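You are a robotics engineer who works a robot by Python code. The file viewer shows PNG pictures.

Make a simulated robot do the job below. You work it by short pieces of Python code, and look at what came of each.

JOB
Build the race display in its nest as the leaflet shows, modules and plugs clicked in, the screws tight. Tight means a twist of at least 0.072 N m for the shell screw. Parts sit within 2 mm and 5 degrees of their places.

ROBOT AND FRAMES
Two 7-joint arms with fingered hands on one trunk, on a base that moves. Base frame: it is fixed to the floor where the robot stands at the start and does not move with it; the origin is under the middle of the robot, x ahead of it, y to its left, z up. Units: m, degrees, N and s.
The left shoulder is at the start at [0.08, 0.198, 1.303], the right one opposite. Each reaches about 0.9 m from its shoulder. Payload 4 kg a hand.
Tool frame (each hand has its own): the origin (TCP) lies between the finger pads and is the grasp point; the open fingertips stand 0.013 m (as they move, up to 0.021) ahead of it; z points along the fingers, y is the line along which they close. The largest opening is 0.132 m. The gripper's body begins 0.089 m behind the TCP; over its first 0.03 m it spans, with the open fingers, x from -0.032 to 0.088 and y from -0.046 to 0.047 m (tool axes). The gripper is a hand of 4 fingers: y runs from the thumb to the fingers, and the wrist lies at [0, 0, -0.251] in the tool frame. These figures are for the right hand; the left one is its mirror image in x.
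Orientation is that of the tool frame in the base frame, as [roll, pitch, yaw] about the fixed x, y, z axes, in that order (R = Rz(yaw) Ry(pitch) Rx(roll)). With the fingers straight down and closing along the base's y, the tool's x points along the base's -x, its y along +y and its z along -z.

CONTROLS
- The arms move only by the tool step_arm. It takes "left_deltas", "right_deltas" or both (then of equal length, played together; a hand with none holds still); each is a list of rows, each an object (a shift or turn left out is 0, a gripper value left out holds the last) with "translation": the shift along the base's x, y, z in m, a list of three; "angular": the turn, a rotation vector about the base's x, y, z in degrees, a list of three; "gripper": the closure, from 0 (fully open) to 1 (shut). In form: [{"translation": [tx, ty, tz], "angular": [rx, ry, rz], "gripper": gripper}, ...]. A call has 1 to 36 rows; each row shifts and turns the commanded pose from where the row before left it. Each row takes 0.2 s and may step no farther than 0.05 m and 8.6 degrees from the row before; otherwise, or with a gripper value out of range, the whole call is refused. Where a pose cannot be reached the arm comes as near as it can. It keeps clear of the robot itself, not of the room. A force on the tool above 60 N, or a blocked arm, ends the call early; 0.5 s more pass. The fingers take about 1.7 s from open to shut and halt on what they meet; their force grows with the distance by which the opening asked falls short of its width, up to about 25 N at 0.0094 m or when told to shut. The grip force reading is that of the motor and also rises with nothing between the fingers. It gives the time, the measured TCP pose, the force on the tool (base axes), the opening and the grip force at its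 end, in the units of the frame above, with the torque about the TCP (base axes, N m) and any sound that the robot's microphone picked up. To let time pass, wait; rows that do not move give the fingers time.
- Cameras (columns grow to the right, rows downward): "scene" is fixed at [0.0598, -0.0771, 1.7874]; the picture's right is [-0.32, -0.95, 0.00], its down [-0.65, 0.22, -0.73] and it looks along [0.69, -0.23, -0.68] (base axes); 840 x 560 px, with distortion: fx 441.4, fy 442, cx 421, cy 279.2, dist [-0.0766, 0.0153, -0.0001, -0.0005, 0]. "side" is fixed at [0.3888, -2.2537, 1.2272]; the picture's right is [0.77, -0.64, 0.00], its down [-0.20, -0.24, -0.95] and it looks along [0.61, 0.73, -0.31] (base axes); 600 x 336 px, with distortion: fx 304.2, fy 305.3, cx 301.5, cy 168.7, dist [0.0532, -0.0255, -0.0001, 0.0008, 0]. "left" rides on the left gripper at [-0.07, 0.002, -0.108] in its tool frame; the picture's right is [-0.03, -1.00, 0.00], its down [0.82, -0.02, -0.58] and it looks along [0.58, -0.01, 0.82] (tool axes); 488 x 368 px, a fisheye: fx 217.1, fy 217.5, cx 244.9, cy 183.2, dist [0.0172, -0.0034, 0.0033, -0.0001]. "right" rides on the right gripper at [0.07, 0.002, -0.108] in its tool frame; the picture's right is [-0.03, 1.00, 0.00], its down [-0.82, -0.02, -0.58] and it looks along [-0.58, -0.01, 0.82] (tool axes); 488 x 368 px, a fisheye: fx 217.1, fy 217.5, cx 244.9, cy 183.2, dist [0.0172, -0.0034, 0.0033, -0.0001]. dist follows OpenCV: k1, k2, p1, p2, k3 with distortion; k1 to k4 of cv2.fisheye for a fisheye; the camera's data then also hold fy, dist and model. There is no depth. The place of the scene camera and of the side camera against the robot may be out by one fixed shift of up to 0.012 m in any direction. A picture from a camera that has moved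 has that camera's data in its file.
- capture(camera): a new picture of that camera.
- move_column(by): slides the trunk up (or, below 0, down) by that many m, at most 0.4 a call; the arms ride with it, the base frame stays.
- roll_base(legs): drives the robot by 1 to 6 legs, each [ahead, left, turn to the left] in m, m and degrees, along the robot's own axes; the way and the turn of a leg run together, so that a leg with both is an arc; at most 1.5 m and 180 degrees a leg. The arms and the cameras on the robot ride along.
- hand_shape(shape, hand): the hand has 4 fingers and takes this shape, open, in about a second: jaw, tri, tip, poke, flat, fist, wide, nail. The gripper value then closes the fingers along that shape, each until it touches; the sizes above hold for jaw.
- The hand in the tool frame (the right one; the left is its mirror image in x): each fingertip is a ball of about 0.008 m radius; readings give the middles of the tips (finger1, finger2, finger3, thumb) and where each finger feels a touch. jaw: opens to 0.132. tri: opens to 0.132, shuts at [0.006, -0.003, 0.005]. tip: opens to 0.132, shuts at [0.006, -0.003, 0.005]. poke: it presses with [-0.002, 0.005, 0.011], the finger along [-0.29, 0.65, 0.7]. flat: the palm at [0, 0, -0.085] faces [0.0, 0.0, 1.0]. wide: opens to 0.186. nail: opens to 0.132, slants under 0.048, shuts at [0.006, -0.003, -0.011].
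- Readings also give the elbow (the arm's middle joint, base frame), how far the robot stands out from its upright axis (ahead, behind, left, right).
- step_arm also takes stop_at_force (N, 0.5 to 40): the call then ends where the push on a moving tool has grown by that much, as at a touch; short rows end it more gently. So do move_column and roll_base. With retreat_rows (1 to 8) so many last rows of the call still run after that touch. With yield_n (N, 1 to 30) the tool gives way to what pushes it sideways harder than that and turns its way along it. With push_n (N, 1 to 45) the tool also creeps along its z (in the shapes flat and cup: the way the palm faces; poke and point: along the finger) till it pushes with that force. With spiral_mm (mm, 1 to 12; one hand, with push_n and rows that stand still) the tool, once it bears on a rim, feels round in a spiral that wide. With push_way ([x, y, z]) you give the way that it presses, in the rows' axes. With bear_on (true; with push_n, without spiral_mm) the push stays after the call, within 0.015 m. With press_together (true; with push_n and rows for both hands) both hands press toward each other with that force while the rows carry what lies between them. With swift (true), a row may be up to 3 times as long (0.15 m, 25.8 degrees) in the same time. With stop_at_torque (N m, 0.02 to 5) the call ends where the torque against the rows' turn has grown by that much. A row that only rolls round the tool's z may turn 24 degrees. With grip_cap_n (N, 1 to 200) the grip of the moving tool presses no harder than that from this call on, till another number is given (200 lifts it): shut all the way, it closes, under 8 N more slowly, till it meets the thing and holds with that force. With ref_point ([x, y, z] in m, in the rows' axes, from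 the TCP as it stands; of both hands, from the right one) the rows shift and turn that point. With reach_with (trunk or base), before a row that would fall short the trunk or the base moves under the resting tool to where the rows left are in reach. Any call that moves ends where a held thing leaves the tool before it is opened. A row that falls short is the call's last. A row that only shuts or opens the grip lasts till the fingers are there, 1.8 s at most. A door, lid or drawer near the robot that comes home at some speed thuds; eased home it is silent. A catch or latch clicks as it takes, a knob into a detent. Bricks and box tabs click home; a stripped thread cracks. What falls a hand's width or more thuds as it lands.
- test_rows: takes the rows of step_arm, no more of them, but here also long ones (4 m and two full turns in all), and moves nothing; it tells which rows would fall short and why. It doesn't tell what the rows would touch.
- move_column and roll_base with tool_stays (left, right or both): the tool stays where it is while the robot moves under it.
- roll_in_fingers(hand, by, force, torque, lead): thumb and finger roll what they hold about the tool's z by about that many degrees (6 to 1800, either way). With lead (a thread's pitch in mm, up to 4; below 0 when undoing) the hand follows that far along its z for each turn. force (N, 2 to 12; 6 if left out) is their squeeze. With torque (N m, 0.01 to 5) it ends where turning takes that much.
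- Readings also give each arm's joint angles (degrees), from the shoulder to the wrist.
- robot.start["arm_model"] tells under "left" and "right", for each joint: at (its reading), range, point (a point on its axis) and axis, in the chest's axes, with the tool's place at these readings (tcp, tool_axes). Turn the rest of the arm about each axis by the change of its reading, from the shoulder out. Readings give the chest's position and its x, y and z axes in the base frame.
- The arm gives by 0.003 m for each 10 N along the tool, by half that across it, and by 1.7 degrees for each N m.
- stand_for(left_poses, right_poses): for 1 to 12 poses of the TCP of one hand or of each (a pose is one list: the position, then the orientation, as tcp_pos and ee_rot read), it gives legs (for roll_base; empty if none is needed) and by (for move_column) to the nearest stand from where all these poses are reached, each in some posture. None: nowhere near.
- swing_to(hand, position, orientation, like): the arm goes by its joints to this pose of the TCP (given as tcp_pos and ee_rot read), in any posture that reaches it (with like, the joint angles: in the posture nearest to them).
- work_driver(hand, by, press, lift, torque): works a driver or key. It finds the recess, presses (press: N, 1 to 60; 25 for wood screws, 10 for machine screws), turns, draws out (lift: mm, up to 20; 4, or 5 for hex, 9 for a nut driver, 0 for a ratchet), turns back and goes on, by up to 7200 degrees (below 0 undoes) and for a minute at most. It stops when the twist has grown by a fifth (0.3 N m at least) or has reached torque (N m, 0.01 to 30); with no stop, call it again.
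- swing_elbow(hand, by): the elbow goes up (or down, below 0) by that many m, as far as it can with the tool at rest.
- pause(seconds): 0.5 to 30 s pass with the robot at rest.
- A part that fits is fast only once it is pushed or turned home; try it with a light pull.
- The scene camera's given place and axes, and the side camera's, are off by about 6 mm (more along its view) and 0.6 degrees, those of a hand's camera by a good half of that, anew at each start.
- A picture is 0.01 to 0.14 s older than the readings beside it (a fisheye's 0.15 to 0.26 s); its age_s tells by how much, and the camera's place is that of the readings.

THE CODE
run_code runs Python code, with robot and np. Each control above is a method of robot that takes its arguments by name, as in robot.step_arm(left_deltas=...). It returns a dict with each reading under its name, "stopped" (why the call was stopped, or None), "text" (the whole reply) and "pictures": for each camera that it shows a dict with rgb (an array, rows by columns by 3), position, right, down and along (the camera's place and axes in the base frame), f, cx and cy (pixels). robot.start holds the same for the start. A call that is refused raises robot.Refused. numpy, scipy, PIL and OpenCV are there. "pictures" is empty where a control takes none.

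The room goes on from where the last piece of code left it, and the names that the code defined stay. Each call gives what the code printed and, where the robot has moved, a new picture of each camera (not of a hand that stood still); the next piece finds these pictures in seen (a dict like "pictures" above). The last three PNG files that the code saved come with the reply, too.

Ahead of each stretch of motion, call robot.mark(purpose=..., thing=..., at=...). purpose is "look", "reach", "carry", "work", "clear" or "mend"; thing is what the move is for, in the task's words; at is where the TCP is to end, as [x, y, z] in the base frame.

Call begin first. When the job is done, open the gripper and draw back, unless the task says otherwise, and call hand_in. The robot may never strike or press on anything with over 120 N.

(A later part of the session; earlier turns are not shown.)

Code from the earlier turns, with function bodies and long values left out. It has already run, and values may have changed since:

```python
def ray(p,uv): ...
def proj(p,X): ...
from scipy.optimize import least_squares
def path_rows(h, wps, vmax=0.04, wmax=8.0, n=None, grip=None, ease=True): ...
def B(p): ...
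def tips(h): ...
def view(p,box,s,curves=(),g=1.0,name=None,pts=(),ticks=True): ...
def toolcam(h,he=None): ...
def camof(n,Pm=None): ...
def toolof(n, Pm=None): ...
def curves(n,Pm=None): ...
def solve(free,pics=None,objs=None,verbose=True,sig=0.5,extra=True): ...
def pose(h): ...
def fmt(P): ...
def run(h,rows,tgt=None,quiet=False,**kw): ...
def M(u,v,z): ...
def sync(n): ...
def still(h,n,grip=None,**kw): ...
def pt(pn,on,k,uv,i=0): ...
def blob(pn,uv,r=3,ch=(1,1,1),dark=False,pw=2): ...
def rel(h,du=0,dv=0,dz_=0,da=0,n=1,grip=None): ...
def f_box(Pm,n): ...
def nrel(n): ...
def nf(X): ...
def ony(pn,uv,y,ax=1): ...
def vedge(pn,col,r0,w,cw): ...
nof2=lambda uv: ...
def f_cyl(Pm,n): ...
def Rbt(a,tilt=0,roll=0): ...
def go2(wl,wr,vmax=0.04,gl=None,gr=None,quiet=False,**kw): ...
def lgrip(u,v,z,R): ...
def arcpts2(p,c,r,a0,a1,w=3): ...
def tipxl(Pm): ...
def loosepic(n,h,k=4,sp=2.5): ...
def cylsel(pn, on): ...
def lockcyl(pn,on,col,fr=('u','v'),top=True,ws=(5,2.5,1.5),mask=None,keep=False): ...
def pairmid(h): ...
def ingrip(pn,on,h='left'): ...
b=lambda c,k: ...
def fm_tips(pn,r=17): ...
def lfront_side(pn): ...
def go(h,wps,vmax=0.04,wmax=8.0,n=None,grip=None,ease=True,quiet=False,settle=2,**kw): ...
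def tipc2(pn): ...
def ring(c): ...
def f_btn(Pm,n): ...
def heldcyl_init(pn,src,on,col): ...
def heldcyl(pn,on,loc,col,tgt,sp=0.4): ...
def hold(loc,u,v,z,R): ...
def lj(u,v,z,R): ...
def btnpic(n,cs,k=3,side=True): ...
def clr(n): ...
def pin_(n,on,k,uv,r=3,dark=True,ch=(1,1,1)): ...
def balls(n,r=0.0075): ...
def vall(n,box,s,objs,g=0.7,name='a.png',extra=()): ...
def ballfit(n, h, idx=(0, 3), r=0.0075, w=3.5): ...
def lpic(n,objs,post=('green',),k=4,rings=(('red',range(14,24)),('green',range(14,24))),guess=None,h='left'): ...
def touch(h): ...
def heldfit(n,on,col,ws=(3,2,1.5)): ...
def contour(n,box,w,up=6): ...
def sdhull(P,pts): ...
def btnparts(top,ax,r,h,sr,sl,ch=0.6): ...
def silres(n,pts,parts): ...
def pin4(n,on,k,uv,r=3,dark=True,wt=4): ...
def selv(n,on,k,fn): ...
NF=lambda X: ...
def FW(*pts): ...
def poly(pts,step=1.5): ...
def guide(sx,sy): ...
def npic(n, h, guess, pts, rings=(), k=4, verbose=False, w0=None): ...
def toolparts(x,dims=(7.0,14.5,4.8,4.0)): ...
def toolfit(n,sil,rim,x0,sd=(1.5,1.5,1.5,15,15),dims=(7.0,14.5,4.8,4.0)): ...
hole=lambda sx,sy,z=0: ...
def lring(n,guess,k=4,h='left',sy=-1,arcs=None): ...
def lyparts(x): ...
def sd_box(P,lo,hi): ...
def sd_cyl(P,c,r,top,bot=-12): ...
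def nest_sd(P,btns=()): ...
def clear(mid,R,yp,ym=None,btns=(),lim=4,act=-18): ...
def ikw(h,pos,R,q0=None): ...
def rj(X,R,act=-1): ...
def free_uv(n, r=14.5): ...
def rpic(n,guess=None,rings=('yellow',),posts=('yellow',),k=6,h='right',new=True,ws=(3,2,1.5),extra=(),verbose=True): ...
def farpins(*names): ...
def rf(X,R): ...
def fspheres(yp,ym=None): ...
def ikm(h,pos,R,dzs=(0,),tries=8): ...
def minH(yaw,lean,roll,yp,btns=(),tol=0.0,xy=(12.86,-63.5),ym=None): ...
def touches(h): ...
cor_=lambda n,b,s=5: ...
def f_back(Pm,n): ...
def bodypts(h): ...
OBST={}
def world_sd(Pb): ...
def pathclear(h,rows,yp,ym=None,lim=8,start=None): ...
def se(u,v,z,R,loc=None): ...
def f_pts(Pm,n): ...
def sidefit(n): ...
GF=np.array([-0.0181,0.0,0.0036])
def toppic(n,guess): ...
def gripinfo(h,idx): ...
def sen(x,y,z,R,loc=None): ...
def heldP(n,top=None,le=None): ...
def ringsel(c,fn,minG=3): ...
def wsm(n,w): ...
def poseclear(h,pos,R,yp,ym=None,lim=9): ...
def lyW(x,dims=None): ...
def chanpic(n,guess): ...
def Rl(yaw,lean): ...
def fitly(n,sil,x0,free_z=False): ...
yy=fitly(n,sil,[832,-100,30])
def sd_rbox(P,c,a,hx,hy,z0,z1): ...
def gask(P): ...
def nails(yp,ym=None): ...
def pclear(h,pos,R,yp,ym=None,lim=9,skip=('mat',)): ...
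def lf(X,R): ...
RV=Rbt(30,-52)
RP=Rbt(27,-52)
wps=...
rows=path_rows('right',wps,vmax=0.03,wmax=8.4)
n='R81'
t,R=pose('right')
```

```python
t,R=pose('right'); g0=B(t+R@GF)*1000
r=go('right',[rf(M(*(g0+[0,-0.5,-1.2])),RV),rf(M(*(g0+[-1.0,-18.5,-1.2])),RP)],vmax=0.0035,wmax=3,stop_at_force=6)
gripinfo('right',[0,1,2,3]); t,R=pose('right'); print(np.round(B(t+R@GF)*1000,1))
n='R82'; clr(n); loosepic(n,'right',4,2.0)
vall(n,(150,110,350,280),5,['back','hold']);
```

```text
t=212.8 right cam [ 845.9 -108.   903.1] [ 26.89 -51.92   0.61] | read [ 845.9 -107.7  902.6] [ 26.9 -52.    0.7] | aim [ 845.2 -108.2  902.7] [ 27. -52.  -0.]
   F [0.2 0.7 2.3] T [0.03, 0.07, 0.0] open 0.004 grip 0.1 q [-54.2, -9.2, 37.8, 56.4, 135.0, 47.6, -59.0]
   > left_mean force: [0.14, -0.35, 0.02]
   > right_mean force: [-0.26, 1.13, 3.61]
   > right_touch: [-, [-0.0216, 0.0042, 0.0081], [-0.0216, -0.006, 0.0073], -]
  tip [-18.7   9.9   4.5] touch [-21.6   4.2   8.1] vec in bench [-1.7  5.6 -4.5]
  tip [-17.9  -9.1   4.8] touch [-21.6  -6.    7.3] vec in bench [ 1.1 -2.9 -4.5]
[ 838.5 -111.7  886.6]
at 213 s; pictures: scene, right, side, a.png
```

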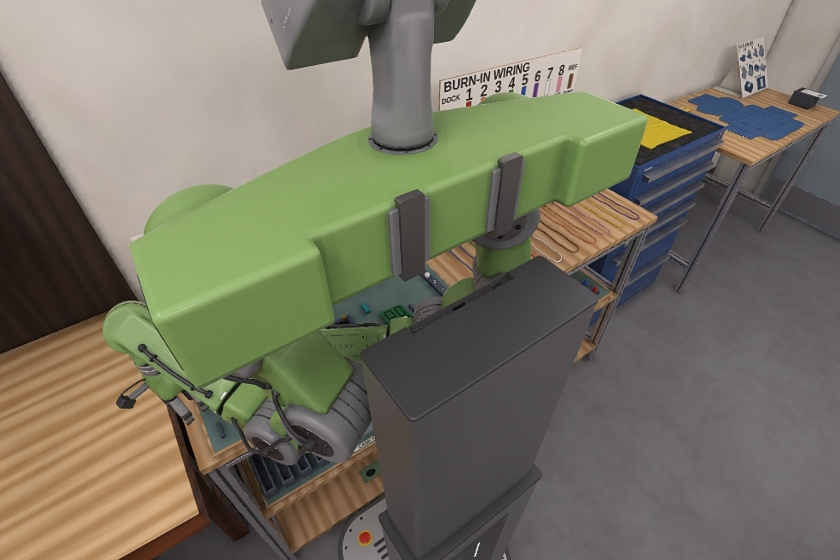

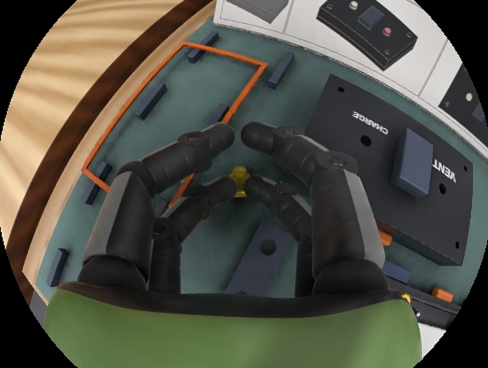

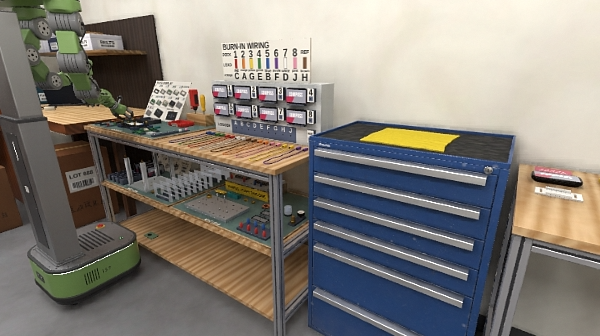

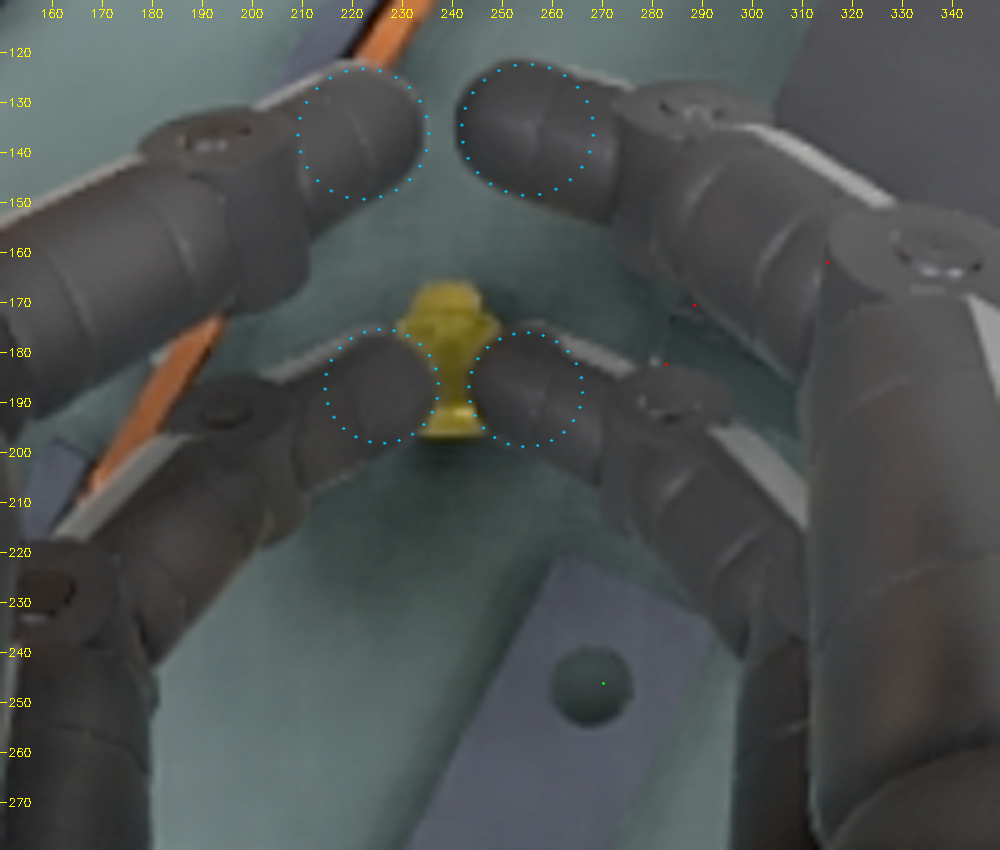

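```python
rows=rel('right',0,0,2,n=2)+rel('right',0,0,2.5,n=1)+rel('right',n=1)+rel('right',n=1,grip=0.85)+rel('right',n=2)
r=run('right',rows)
gripinfo('right',[0,1,2,3]); t,R=pose('right'); print(np.round(B(t+R@GF)*1000,1))
def holdfit(n,ks=(('charge',6),('s_fl',3.5)),holes=(('y',9),)):
    for it in range(2):
        q=camof(n); C=curves('back'); H=curves('hold')
        for k,r_ in ks: pt(n,'back',k,blob(n,proj(q,C[k])[0],r_,dark=True))
        for k,r_ in holes: pt(n,'hold',k,blob(n,proj(q,H[k])[0],r_,dark=True,pw=0.5))
        solve(['pic.'+n],[n],['back','hold'],it==1,extra=False)
    sync(n); t,R=toolof(n); print(fmt((t,R)),'GF',np.round(B(t+R@GF)*1000,1))
n='R83'; clr(n); loosepic(n,'right',4,2.0); print(list(curves('back').keys()))
holdfit(n,ks=(('charge',6),('s_fl',3.5)),holes=())
sil=contour(n,(222,158,262,204),[0.5,0.5,-1]); yy=fitly(n,sil,[835,-114,27])
vall(n,(150,110,350,280),5,['back','hold'],extra=[np.vstack(lyW([yy[0],yy[1],878.2,yy[2]]))[::3]]);
```

```text
t=214.9 right cam [ 844.3 -107.1  906.3] [ 27.13 -51.92   0.52] | read [ 844.6 -108.6  904.3] [ 27.1 -51.9   0.5]
   F [ 0.7 -0.4  0. ] T [0.04, -0.02, 0.0] open 0.0208 grip 0.0 q [-54.3, -9.7, 38.3, 56.9, 135.0, 48.3, -59.6]
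   > left_mean force: [-0.12, 0.16, 0.13]
   > right_mean force: [0.09, -0.03, 0.07]
[ 836.8 -110.9  889.8]
['t_fr', 'b_fr', 's_fr', 't_nr', 'b_nr', 's_nr', 't_fl', 'b_fl', 's_fl', 't_nl', 'b_nl', 's_nl', 'charge', 'vent', 'h_fr', 'h_nr', 'h_fl', 'h_nl']
pic.R83 0=1.52(1.29) 1=-1.99(0.68) 2=1.67(1.45) 3=-0.01(0.12) 4=-0.03(0.12) 5=-0.02(0.12)
med|r| 0.21 bad: []
[ 845.2 -109.5  908. ] [ 27.15 -51.93   0.48] GF [ 837.8 -113.3  891.5]
top [ 835.6 -112.5   34.3] sd [0.07 0.09 0.53] rms 0.21
at 215 s; pictures: scene, right, side, a.png
```

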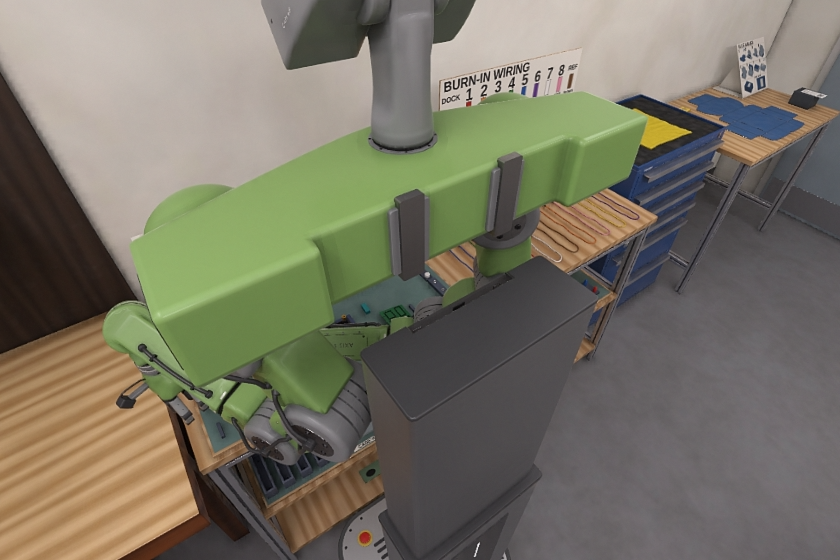

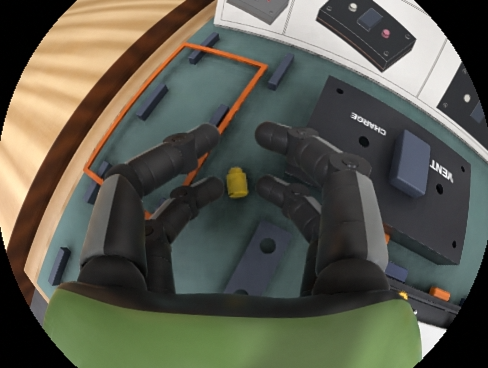

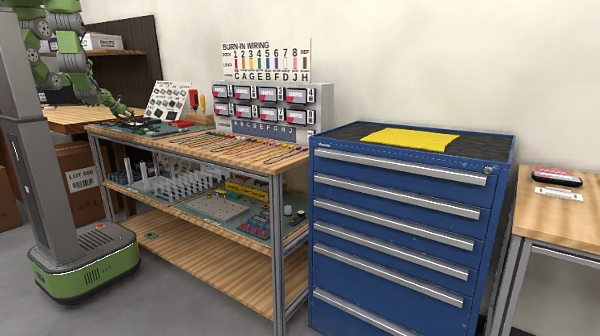

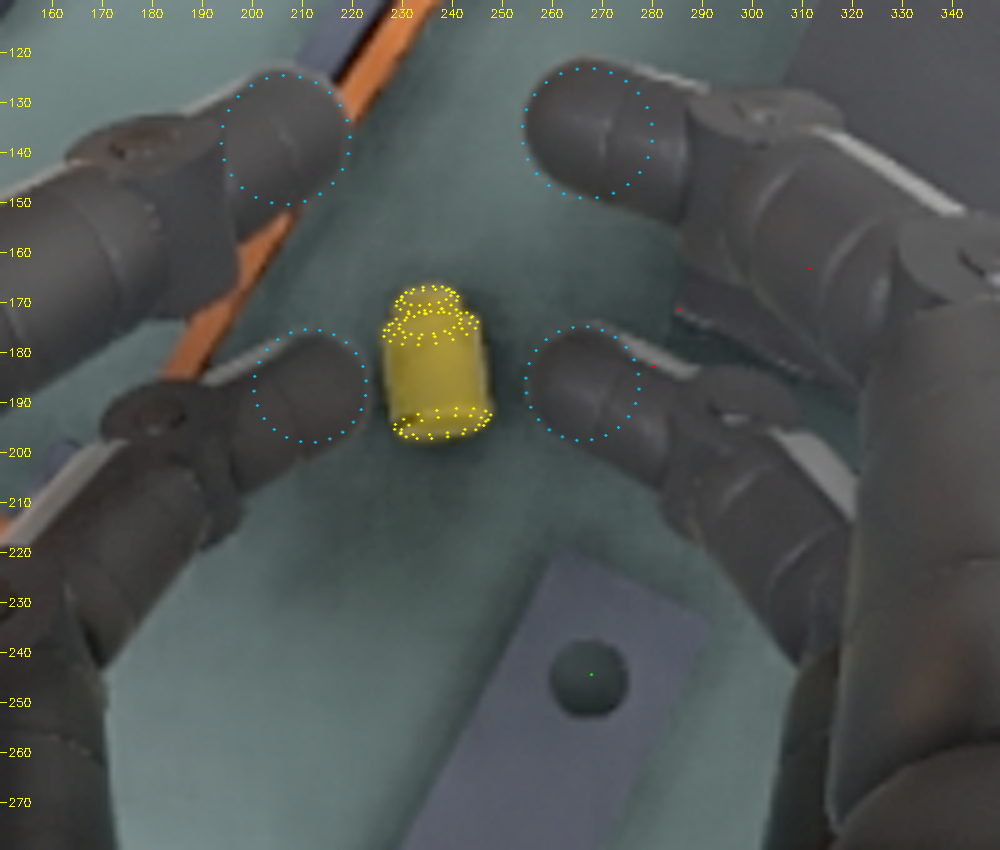

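```python
OBST.pop('yellow',None)
for a in (28,31,34):
    for s in (4,5.5):
        c=np.array(yy[:2])+s*np.array([np.cos(np.radians(34)),np.sin(np.radians(34))])+0.8*np.array([0.53,-0.85])
        R_=Rbt(a,-52); print(a,s,np.round(c,1),pclear('right',rf(M(*c,880.3),R_)[0],R_,18.5,18.5))
```

```text
28 4 [ 839.3 -110.9] {'back': 1.7, 'gasket': 2.2}
28 5.5 [ 840.5 -110.1] {'back': 0.7, 'gasket': 1.5}
31 4 [ 839.3 -110.9] {'back': 0.6, 'gasket': 3.4}
31 5.5 [ 840.5 -110.1] {'back': -0.5, 'gasket': 2.6}
34 4 [ 839.3 -110.9] {'back': -0.8, 'gasket': 4.6}
34 5.5 [ 840.5 -110.1] {'back': -2.1, 'gasket': 3.9}
at 215 s; pictures: none, as the robot has not moved
```

```python
RP=Rbt(29.5,-52,0)
robot.mark(purpose='reach',thing='yellow button',at=rf(M(839.6,-110.5,880),RP)[0].tolist())
r=go('right',[rf(M(839.6,-110.5,887),RP),rf(M(839.6,-110.5,880.0),RP)],vmax=0.003,wmax=3,stop_at_force=3.0)
gripinfo('right',[0,1,2,3]); t,R=pose('right'); print(np.round(B(t+R@GF)*1000,1))
n='R84'; clr(n); loosepic(n,'right',4,2.0)
holdfit(n,ks=(('charge',6),('s_fl',3.5)),holes=())
sil=contour(n,(222,158,258,204),[0.5,0.5,-1]); yy=fitly(n,sil,yy)
vall(n,(150,110,350,280),5,['back','hold'],extra=[np.vstack(lyW([yy[0],yy[1],878.2,yy[2]]))[::3]]);
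```

```text
t=216.7 right cam [ 848.4 -104.2  897.4] [ 29.44 -51.91  -0.33] | read [ 848.1 -104.7  895.9] [ 29.5 -52.   -0.3] | aim [ 846.8 -106.4  896.5] [ 29.5 -52.   -0. ]
   F [ 0.   0.5 -0.6] T [0.01, 0.01, -0.01] open 0.0208 grip 0.1 q [-53.5, -8.2, 37.0, 55.0, 136.8, 45.2, -60.8]
   > left_mean force: [-0.24, 0.41, 0.12]
   > right_mean force: [-0.13, -0.05, 0.02]
[ 841.2 -108.3  880.9]
pic.R84 0=1.33(1.29) 1=-1.66(0.63) 2=0.95(1.39) 3=-0.02(0.12) 4=-0.02(0.12) 5=-0.01(0.12)
med|r| 0.2 bad: []
[ 849.3 -106.2  898.3] [ 29.46 -51.91  -0.36] GF [ 842.  -110.3  881.9]
top [ 836.1 -112.1   34. ] sd [0.07 0.08 0.47] rms 0.31
at 217 s; pictures: scene, right, side, a.png
```

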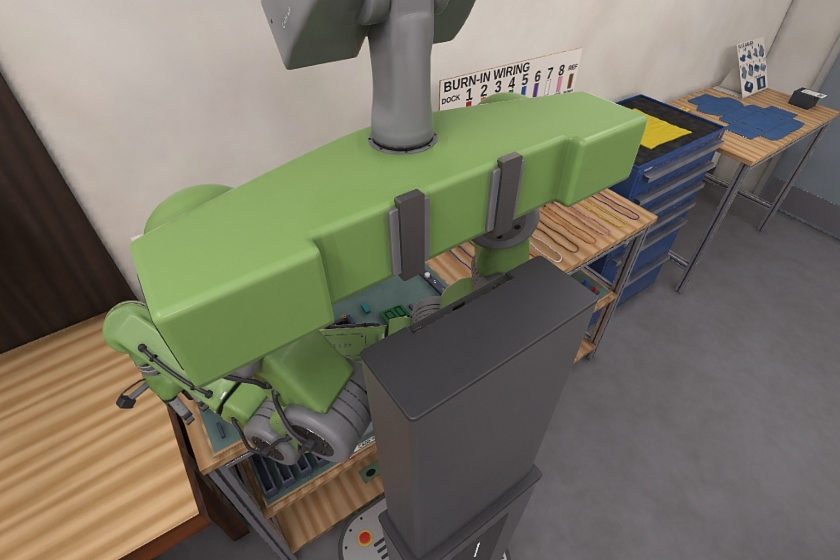

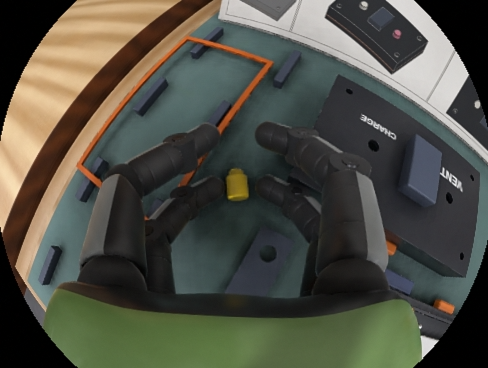

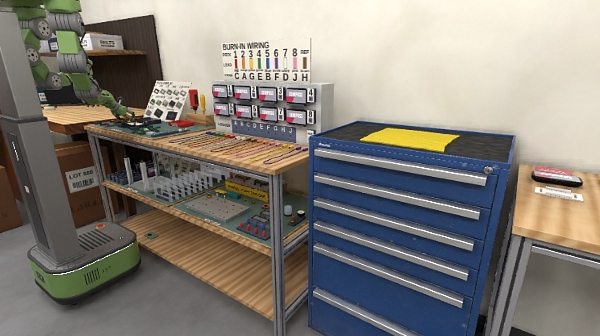

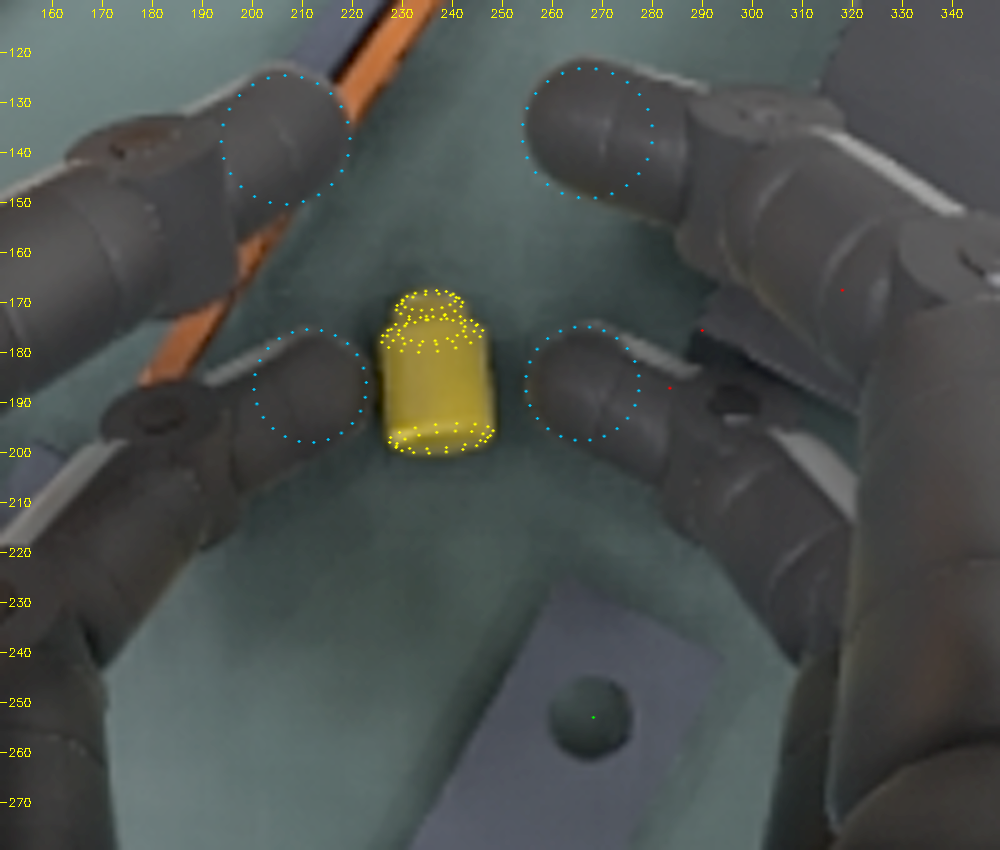

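```python
r=run('right',rel('right',-1.2,0.3,-1.2,n=1)+rel('right',0,0,-2.8,n=4)+rel('right',n=2),stop_at_force=2.5)
gripinfo('right',[0,1,2,3]); t,R=pose('right'); print(np.round(B(t+R@GF)*1000,1))
```

```text
t=217.7 right cam [ 847.3 -104.3  897.5] [ 29.39 -52.02  -0.21] | read [ 848.  -105.2  896.5] [ 29.5 -52.   -0.3]
   F [-0.   0.3  0.1] T [-0.02, 0.03, 0.01] open 0.021 grip 0.1 q [-53.6, -8.4, 37.0, 55.2, 136.6, 45.3, -60.6]
   > right_touch: [-, -, [-0.0225, -0.0167, 0.0137], -]
   > stopped in row 2 (right hand): the force on the tool changed by as much as was asked; the commanded pose now lies on the row's line, as far along as the tool got
  tip [-17.7 -18.7   4.9] touch [-22.5 -16.7  13.7] vec in bench [ 4.5  0.2 -9.2]
[ 840.1 -108.4  881. ]
at 218 s; pictures: scene, side
```

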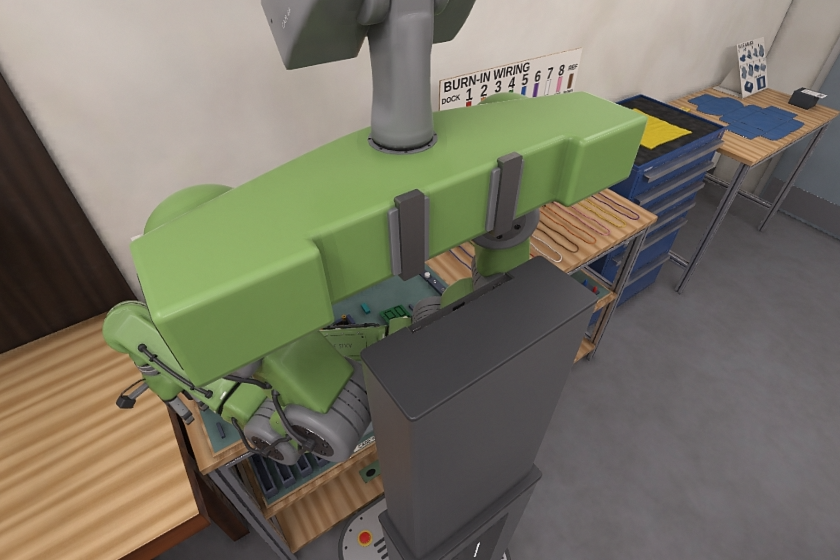

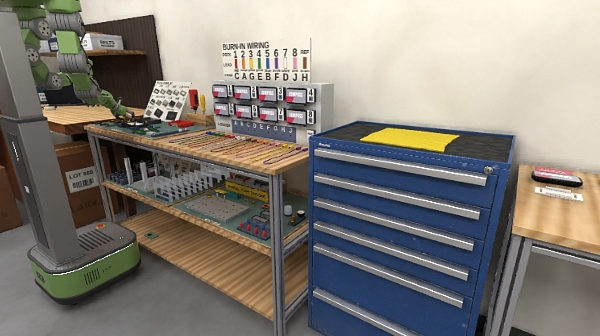

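```python
rows=rel('right',0,0,-0.7,n=1)+rel('right',n=2,grip=1.0)
r=run('right',rows,grip_cap_n=3)
gripinfo('right',[0,1,2,3]); t,R=pose('right'); print(np.round(B(t+R@GF)*1000,1)); print(tips('right'))
n='R85'; clr(n); loosepic(n,'right',4,2.0)
holdfit(n,ks=(('charge',6),('s_fl',3.5)),holes=())
vall(n,(190,140,310,230),8,['back','hold']);
```

```text
t=219.4 right cam [ 847.7 -103.9  897.4] [ 29.31 -52.06  -0.09] | read [ 848.3 -104.9  896.4] [ 29.4 -52.   -0.2]
   F [0.2 0.8 3. ] T [0.03, 0.06, -0.01] open 0.0032 grip 3.0 q [-53.6, -8.3, 36.9, 55.1, 136.7, 45.1, -60.6]
   > left_mean force: [-0.43, -0.46, -0.12]
   > right_mean force: [-0.51, 0.8, 2.51]
   > right_touch: [-, [-0.0204, 0.0048, 0.0055], [-0.0213, -0.0111, 0.0092], -]
  tip [-17.6  10.9   5.2] touch [-20.4   4.8   5.5] vec in bench [-4.3  4.6 -2.4]
  tip [-17.9 -14.7   5. ] touch [-21.3 -11.1   9.2] vec in bench [ 2.8 -2.5 -5.3]
[ 840.5 -108.   880.9]
[[ 0.0179  0.0068  0.0051]
 [-0.0176  0.0109  0.0052]
 [-0.0179 -0.0147  0.005 ]
 [ 0.0178 -0.007   0.0049]]
pic.R85 0=1.13(1.29) 1=-1.83(0.62) 2=0.76(1.39) 3=-0.02(0.12) 4=-0.01(0.12) 5=-0.01(0.12)
med|r| 0.21 bad: []
[ 848.3 -106.1  898.2] [ 29.33 -52.06  -0.12] GF [ 841.1 -110.1  881.7]
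at 219 s; pictures: scene, right, side, a.png
```

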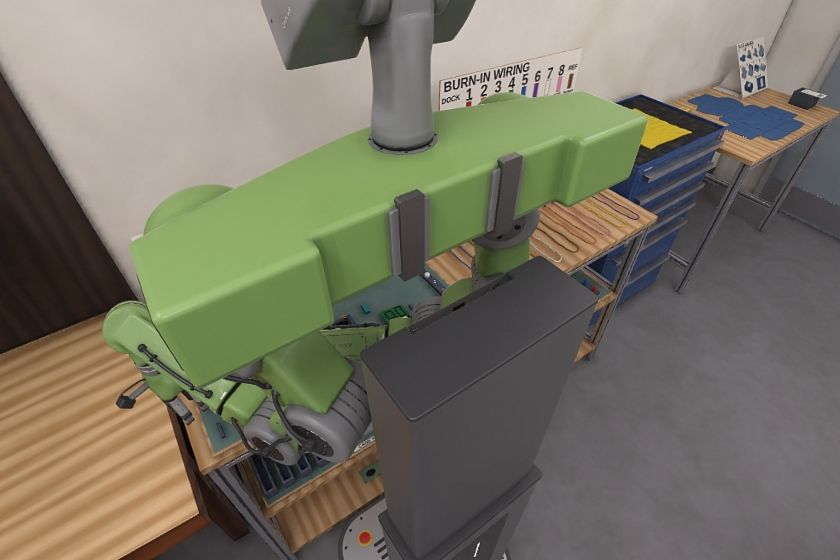

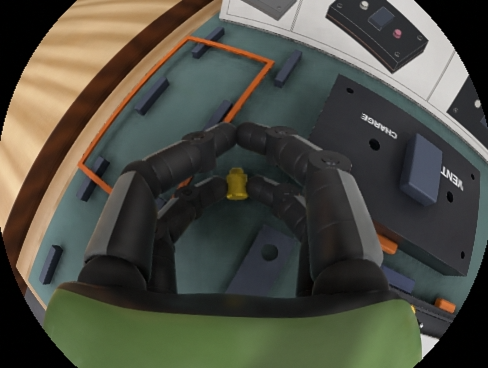

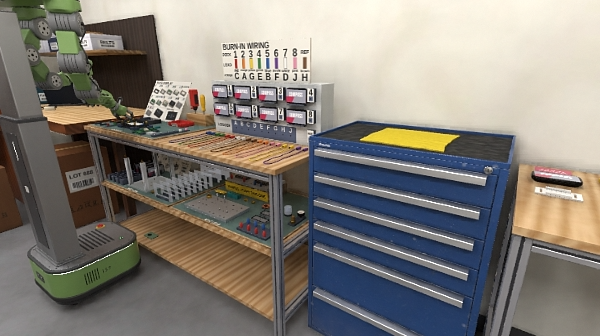

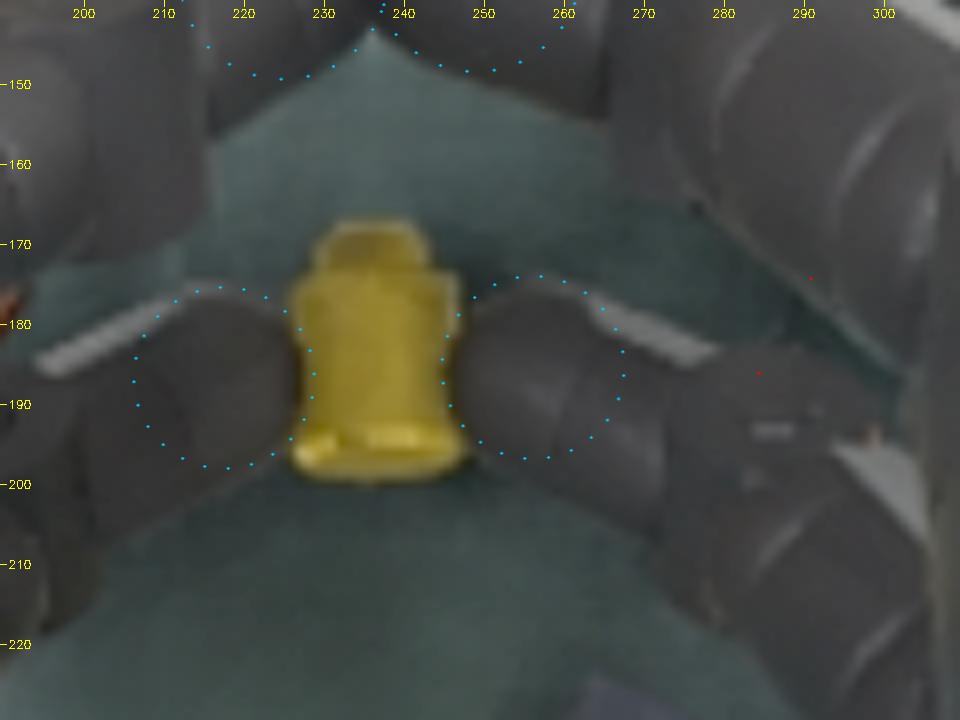

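```python
robot.mark(purpose='carry',thing='yellow button',at=se(869,-163,899,Rbt(-180,37))[0].tolist())
r=run('right',rel('right',-0.5,0,4)+rel('right',-1,0,6)+rel('right',n=1))
gripinfo('right',[0,1,2,3]); print(tips('right'))
n='R86'; clr(n); loosepic(n,'right',4,2.0)
vall(n,(190,140,310,230),8,['back','hold']);
```

```text
t=220.3 right cam [ 843.8 -106.4  905.7] [ 29.59 -51.88  -0.4 ] | read [ 845.2 -104.2  904.9] [ 29.6 -51.8  -0.4]
   F [-1.  -0.5 -0.5] T [-0.02, -0.01, 0.02] open 0.0021 grip 2.7 q [-54.0, -9.6, 38.4, 56.4, 136.7, 47.0, -61.8]
   > right_touch: [-, [-0.0192, 0.0052, 0.0071], [-0.0194, -0.0085, 0.0058], -]
  tip [-17.6  10.9   5.2] touch [-19.2   5.2   7.1] vec in bench [-2.3  5.2 -2.5]
  tip [-18.3 -13.7   6.7] touch [-19.4  -8.5   5.8] vec in bench [ 1.3 -5.2 -0.3]
[[ 0.0179  0.0068  0.0051]
 [-0.0176  0.0109  0.0052]
 [-0.0183 -0.0137  0.0067]
 [ 0.0178 -0.007   0.0049]]
at 220 s; pictures: scene, right, side, a.png
```

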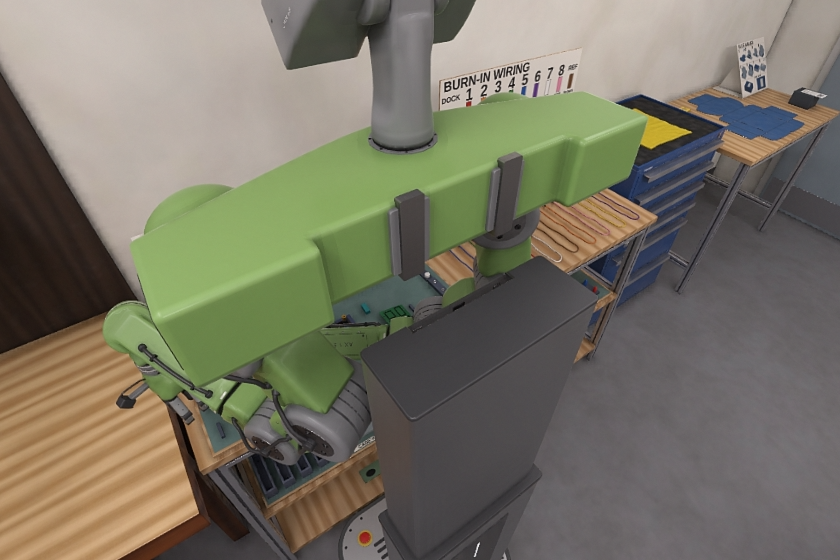

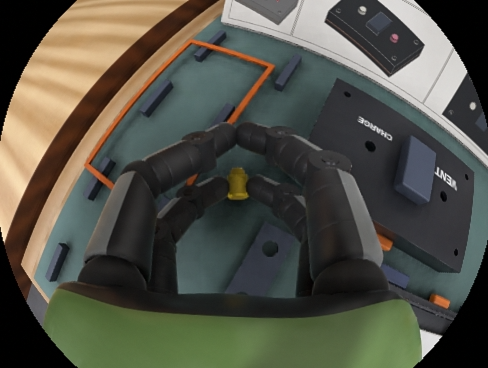

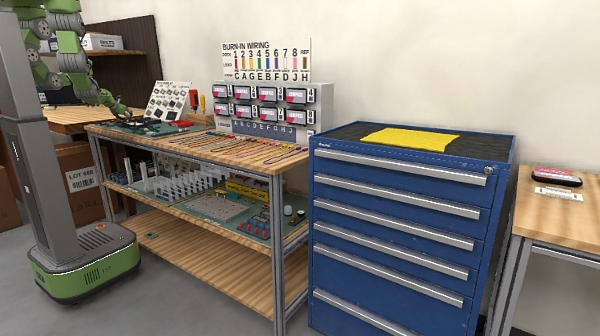

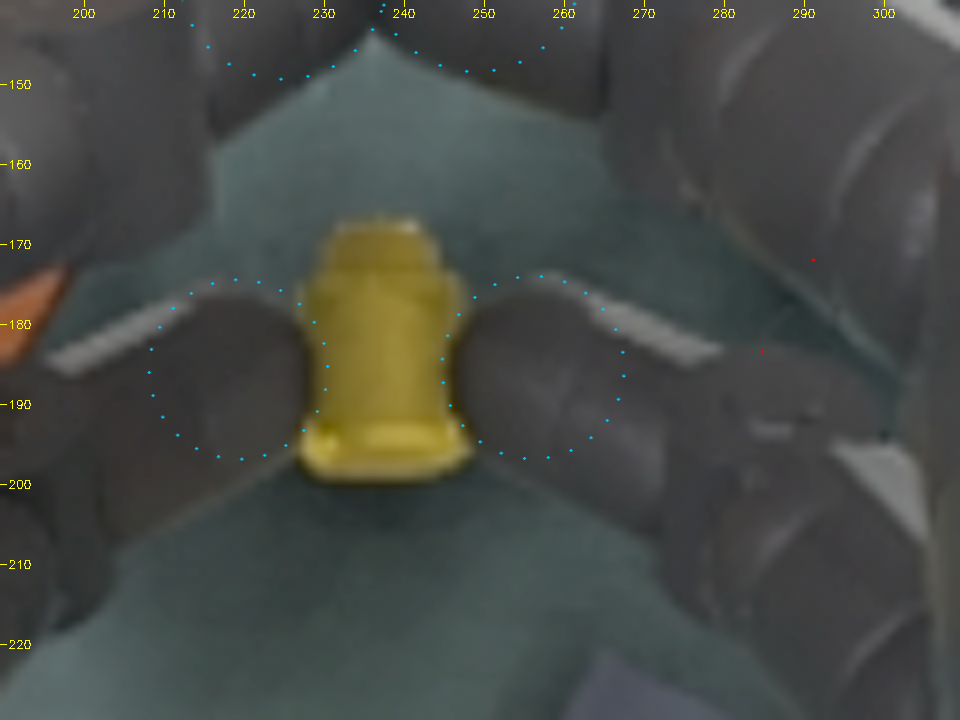

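```python
qt=toolcam('right'); c52,s52=np.cos(np.radians(52)),np.sin(np.radians(52))
axl=np.array([c52,0,s52]); dn=np.array([-s52,0,c52])
f=lambda x: (proj(qt,GF+dn*0.003+axl*x[0]*1e-3+np.array([0,x[1]*1e-3,0]))[0]-[237.6,196.0])
s=least_squares(f,[0,0]); print(s.x); topl=GF+dn*0.003+axl*s.x[0]*1e-3+np.array([0,s.x[1]*1e-3,0]); leb=topl+axl*0.0201
print(np.round(topl*1000,1),np.round(leb*1000,1))
RS=Rbt(-180,38,0)
wps=[rf(M(835,-112,910),Rbt(22,-50)),rf(M(838,-122,928),Rl(-30,44)),rf(M(848,-145,934),Rl(-100,38)),rf(M(862,-160,930),Rl(-160,38)),se(869,-163,908,RS)]
rows=path_rows('right',wps,vmax=0.02,wmax=13)
print(len(rows),pathclear('right',rows,12,7,lim=16), pclear('right',se(869,-163,898.3,RS)[0],RS,12,7),pclear('right',se(869,-163,898.3,RS)[0],RS,18.5,18.5))
view(camof('R86'),(190,140,310,230),8,[heldP('R86')],g=0.8,name='a.png');
```

```text
[-4.7559 -1.4874]
[-23.4  -1.5   1.7] [-11.   -1.5  17.5]
18 {'mat': (13.7, 0, 0), 'back': (7.6, 0, 0), 'holder': (15.3, 0, 0), 'gasket': (14.0, 0, 0)} {'back': 3.5, 'holder': 7.8} {'back': 3.5, 'holder': 7.8}
at 220 s; pictures: a.png
```

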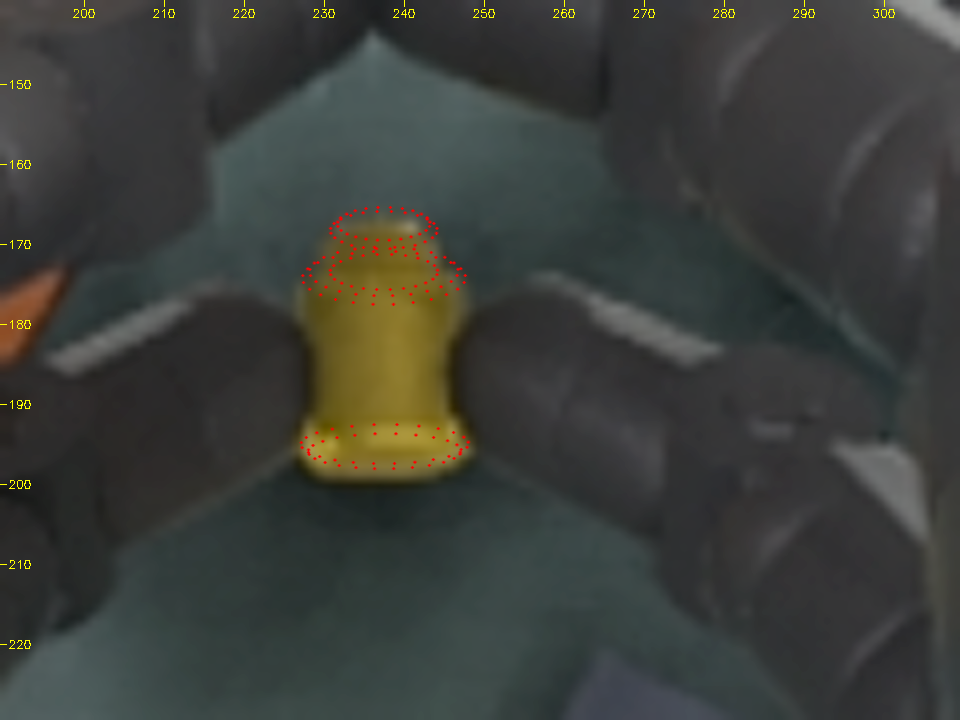

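```python
topl=topl-axl*0.0006; leb=topl+axl*0.0201
wps[-1]=se(869,-163,906,RS)
r=go('right',wps,vmax=0.02,wmax=13,swift=True,grip_cap_n=2.4)
gripinfo('right',[0,1,2,3])
n='R87'; clr(n); loosepic(n,'right',4,2.0)
vall(n,(160,90,340,230),5,['back','hold'],extra=[heldP(n)]);
```

```text
t=224.7 right cam [ 850.5 -161.7  912. ] [179.98  37.87  -0.12] | read [ 850.3 -159.9  911.9] [179.9  37.9  -0.1] | aim [ 849.5 -161.5  912.4] [180.  38.  -0.]
   F [ 0.4  0.3 -0.4] T [0.01, 0.02, 0.03] open 0.0022 grip 3.1 q [-54.5, 6.0, 20.5, 69.3, 122.9, 88.0, 121.8]
   > left_mean force: [-0.13, 0.14, 0.13]
   > right_mean force: [-0.08, 0.11, 0.12]
   > right_touch: [-, [-0.0201, 0.0048, 0.005], [-0.0189, -0.0083, 0.0064], -]
  tip [-17.6  10.9   5.2] touch [-20.1   4.8   5. ] vec in bench [ 1.9 -6.1  1.7]
  tip [-18.3 -13.7   6.7] touch [-18.9  -8.3   6.4] vec in bench [0.3 5.4 0.6]
at 225 s; pictures: scene, right, side, a.png
```

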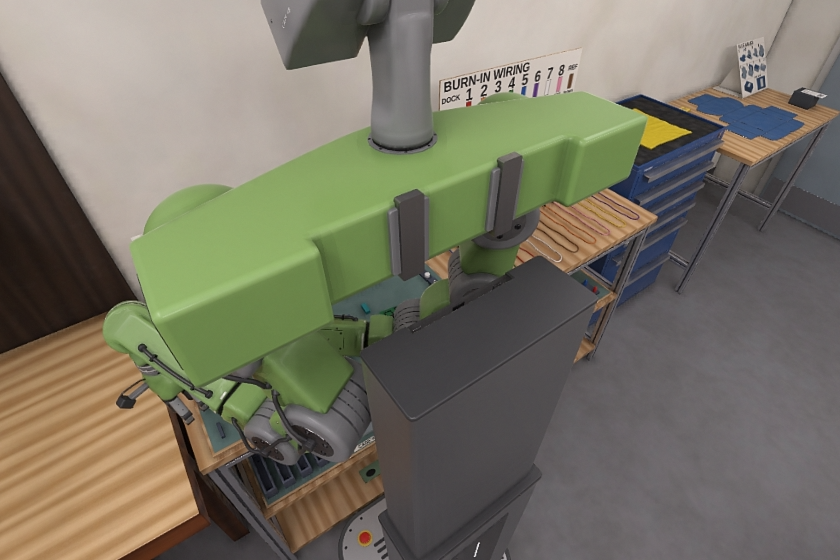

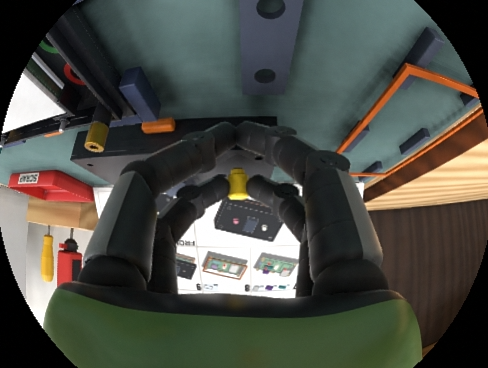

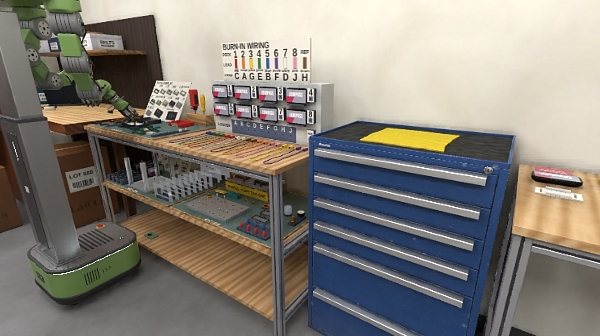

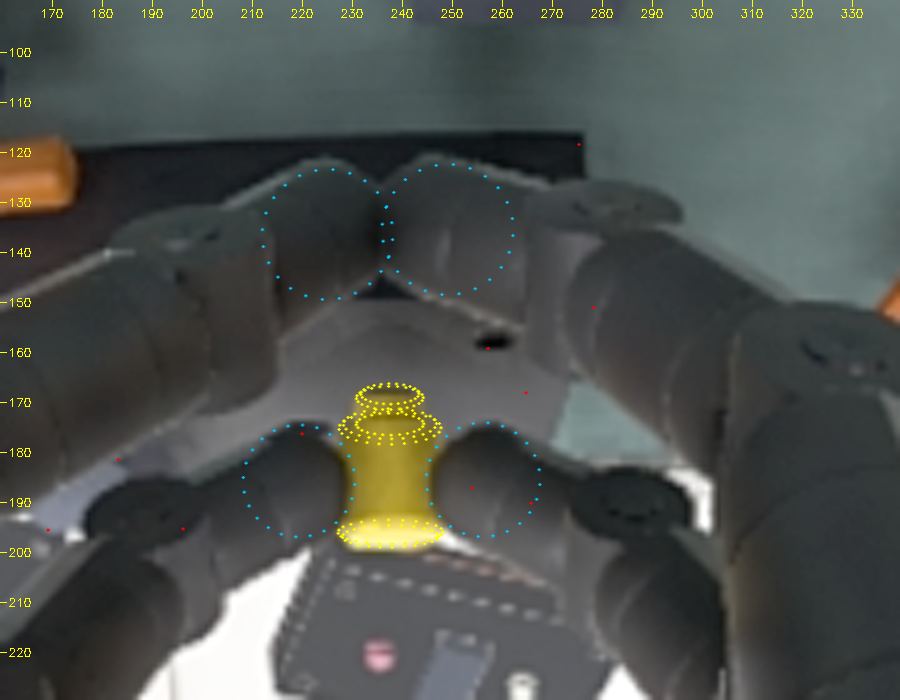

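```python
holdfit('R87',ks=(('s_fl',4),),holes=()) if False else None
q=camof('R87'); C=curves('back'); print({k:np.round(proj(q,C[k])[0],1).tolist() for k in ('s_fl','s_nl','charge')}, np.round(B(C['s_fl'])*1000,1))
hb=blob('R87',(258,158),4,dark=True); print(hb)
# gap along the vertical from the ray to the screw hole
t,R=toolof('R87'); S=t+R@leb; d=ray(q,hb)[0]; Hh=C['s_fl'].reshape(-1,3)[0]
k=(B(Hh)[0]-B(q['position'])[0])/B(d)[0]; zt=(q['position']+k*d)[2]; print('shell top seen at',zt*1000,'stem',B(S)*1000)
gap=(S[2]-zt)*1000
r=run('right',rel('right',-0.7,0,-(gap-3),n=2)+rel('right',0,0,-3.0,n=3)+rel('right',n=2),stop_at_force=1.5)
gripinfo('right',[0,1,2,3])
n='R88'; clr(n); loosepic(n,'right',4,2.0)
vall(n,(200,130,290,210),10,['back','hold'],extra=[heldP(n)[::2]]);
```

```text
{'s_fl': [253.9, 187.0], 's_nl': [257.1, 159.2], 'charge': [220.0, 176.3]} [[ 945.1 -150.2  898.1]]
[258.3484 157.9322]
shell top seen at 865.7718266273765 stem [ 870.0109 -163.1104  905.5317]
t=226.0 right cam [ 850.5 -160.8  903.2] [179.93  37.85  -0.12] | read [ 850.9 -160.1  902.9] [179.9  37.9  -0.1]
   F [ 0.1 -1.1  0.8] T [-0.02, -0.03, 0.01] open 0.0022 grip 1.8 q [-54.5, 6.5, 19.5, 68.3, 123.3, 86.3, 123.3]
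   > right_touch: [-, [-0.0198, 0.0049, 0.0056], [-0.0195, -0.0071, 0.0057], -]
   > stopped in row 1 (right hand): the force on the tool changed by as much as was asked; the commanded pose now lies on the row's line, as far along as the tool got
  tip [-17.6  10.9   5.2] touch [-19.8   4.9   5.6] vec in bench [ 2. -6.  1.]
  tip [-18.1 -13.8   4.5] touch [-19.5  -7.1   5.7] vec in bench [ 1.8  6.7 -0.1]
at 226 s; pictures: scene, right, side, a.png
```

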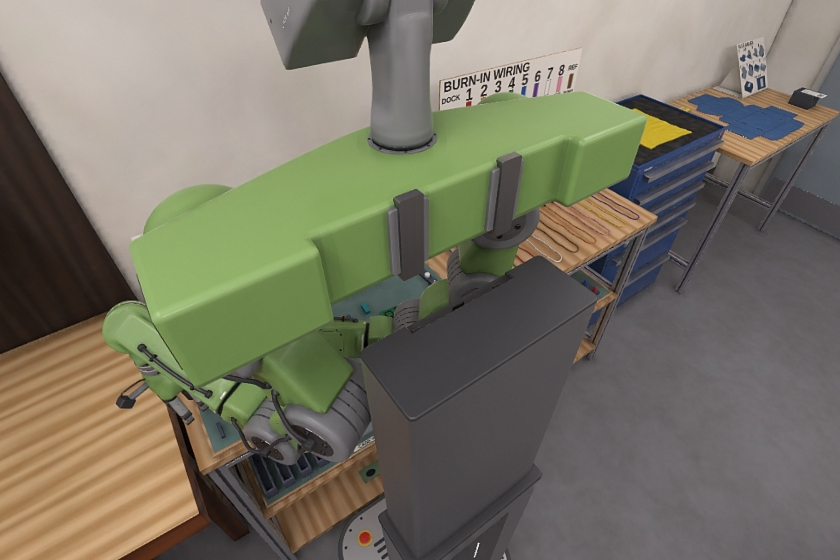

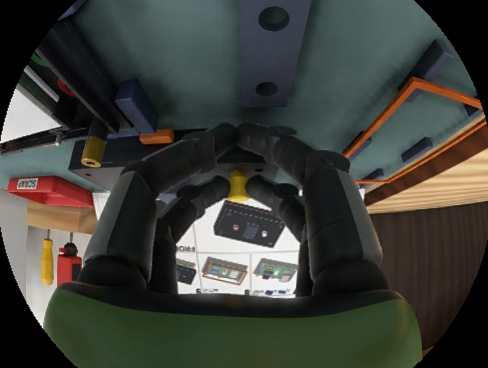

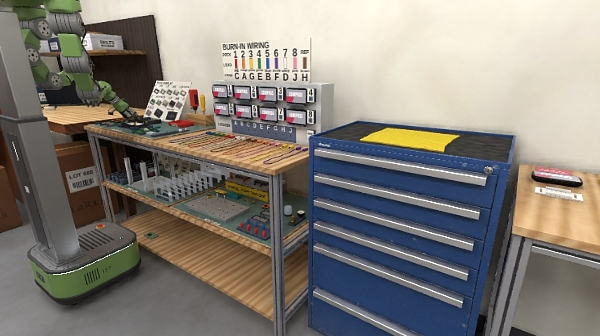

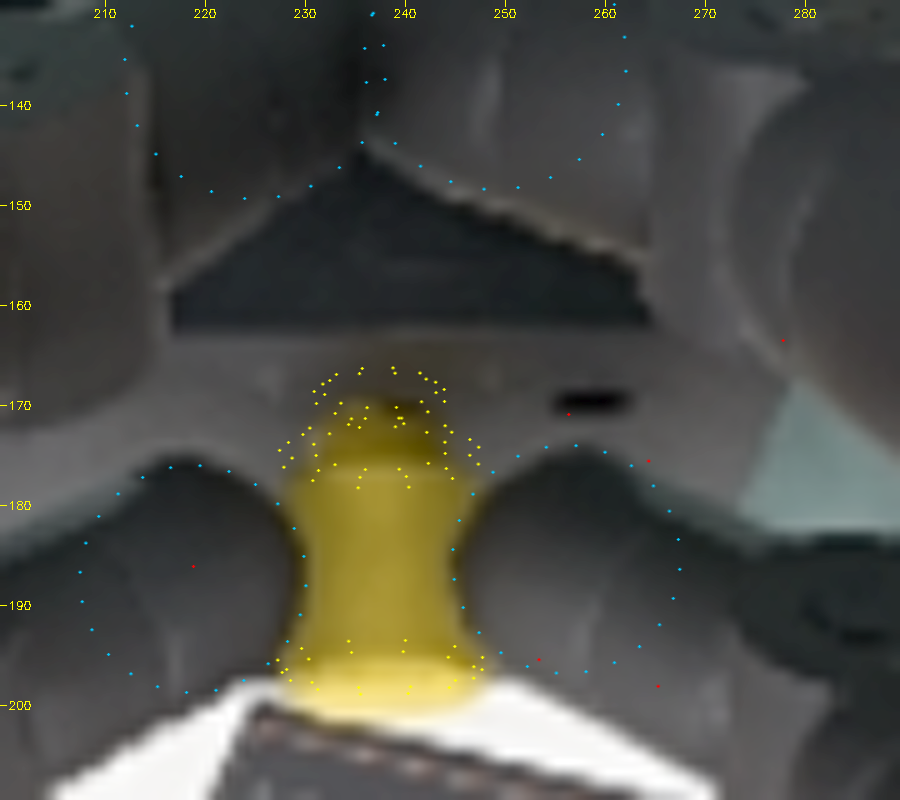

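```python
robot.mark(purpose='clear',thing='yellow button',at=pose('right')[0].tolist())
r=still('right',2,grip=1.0,grip_cap_n=1.2,quiet=True)
r=still('right',3,grip=0.845)
n='R89'; clr(n); loosepic(n,'right',4,2.0)
vall(n,(200,130,290,210),10,['back','hold']);
```

```text
t=228.2 right cam [ 850.2 -160.8  903.4] [179.93  37.87  -0.13] | read [ 850.6 -160.1  903.1] [179.9  37.9  -0.1]
   F [0.4 0.1 0.1] T [0.02, -0.03, 0.04] open 0.0192 grip 0.1 q [-54.5, 6.5, 19.5, 68.3, 123.2, 86.3, 123.3]
   > left_mean force: [0.25, 0.02, 0.19]
   > right_mean force: [0.01, -0.03, -0.15]
at 228 s; pictures: scene, right, side, a.png
```

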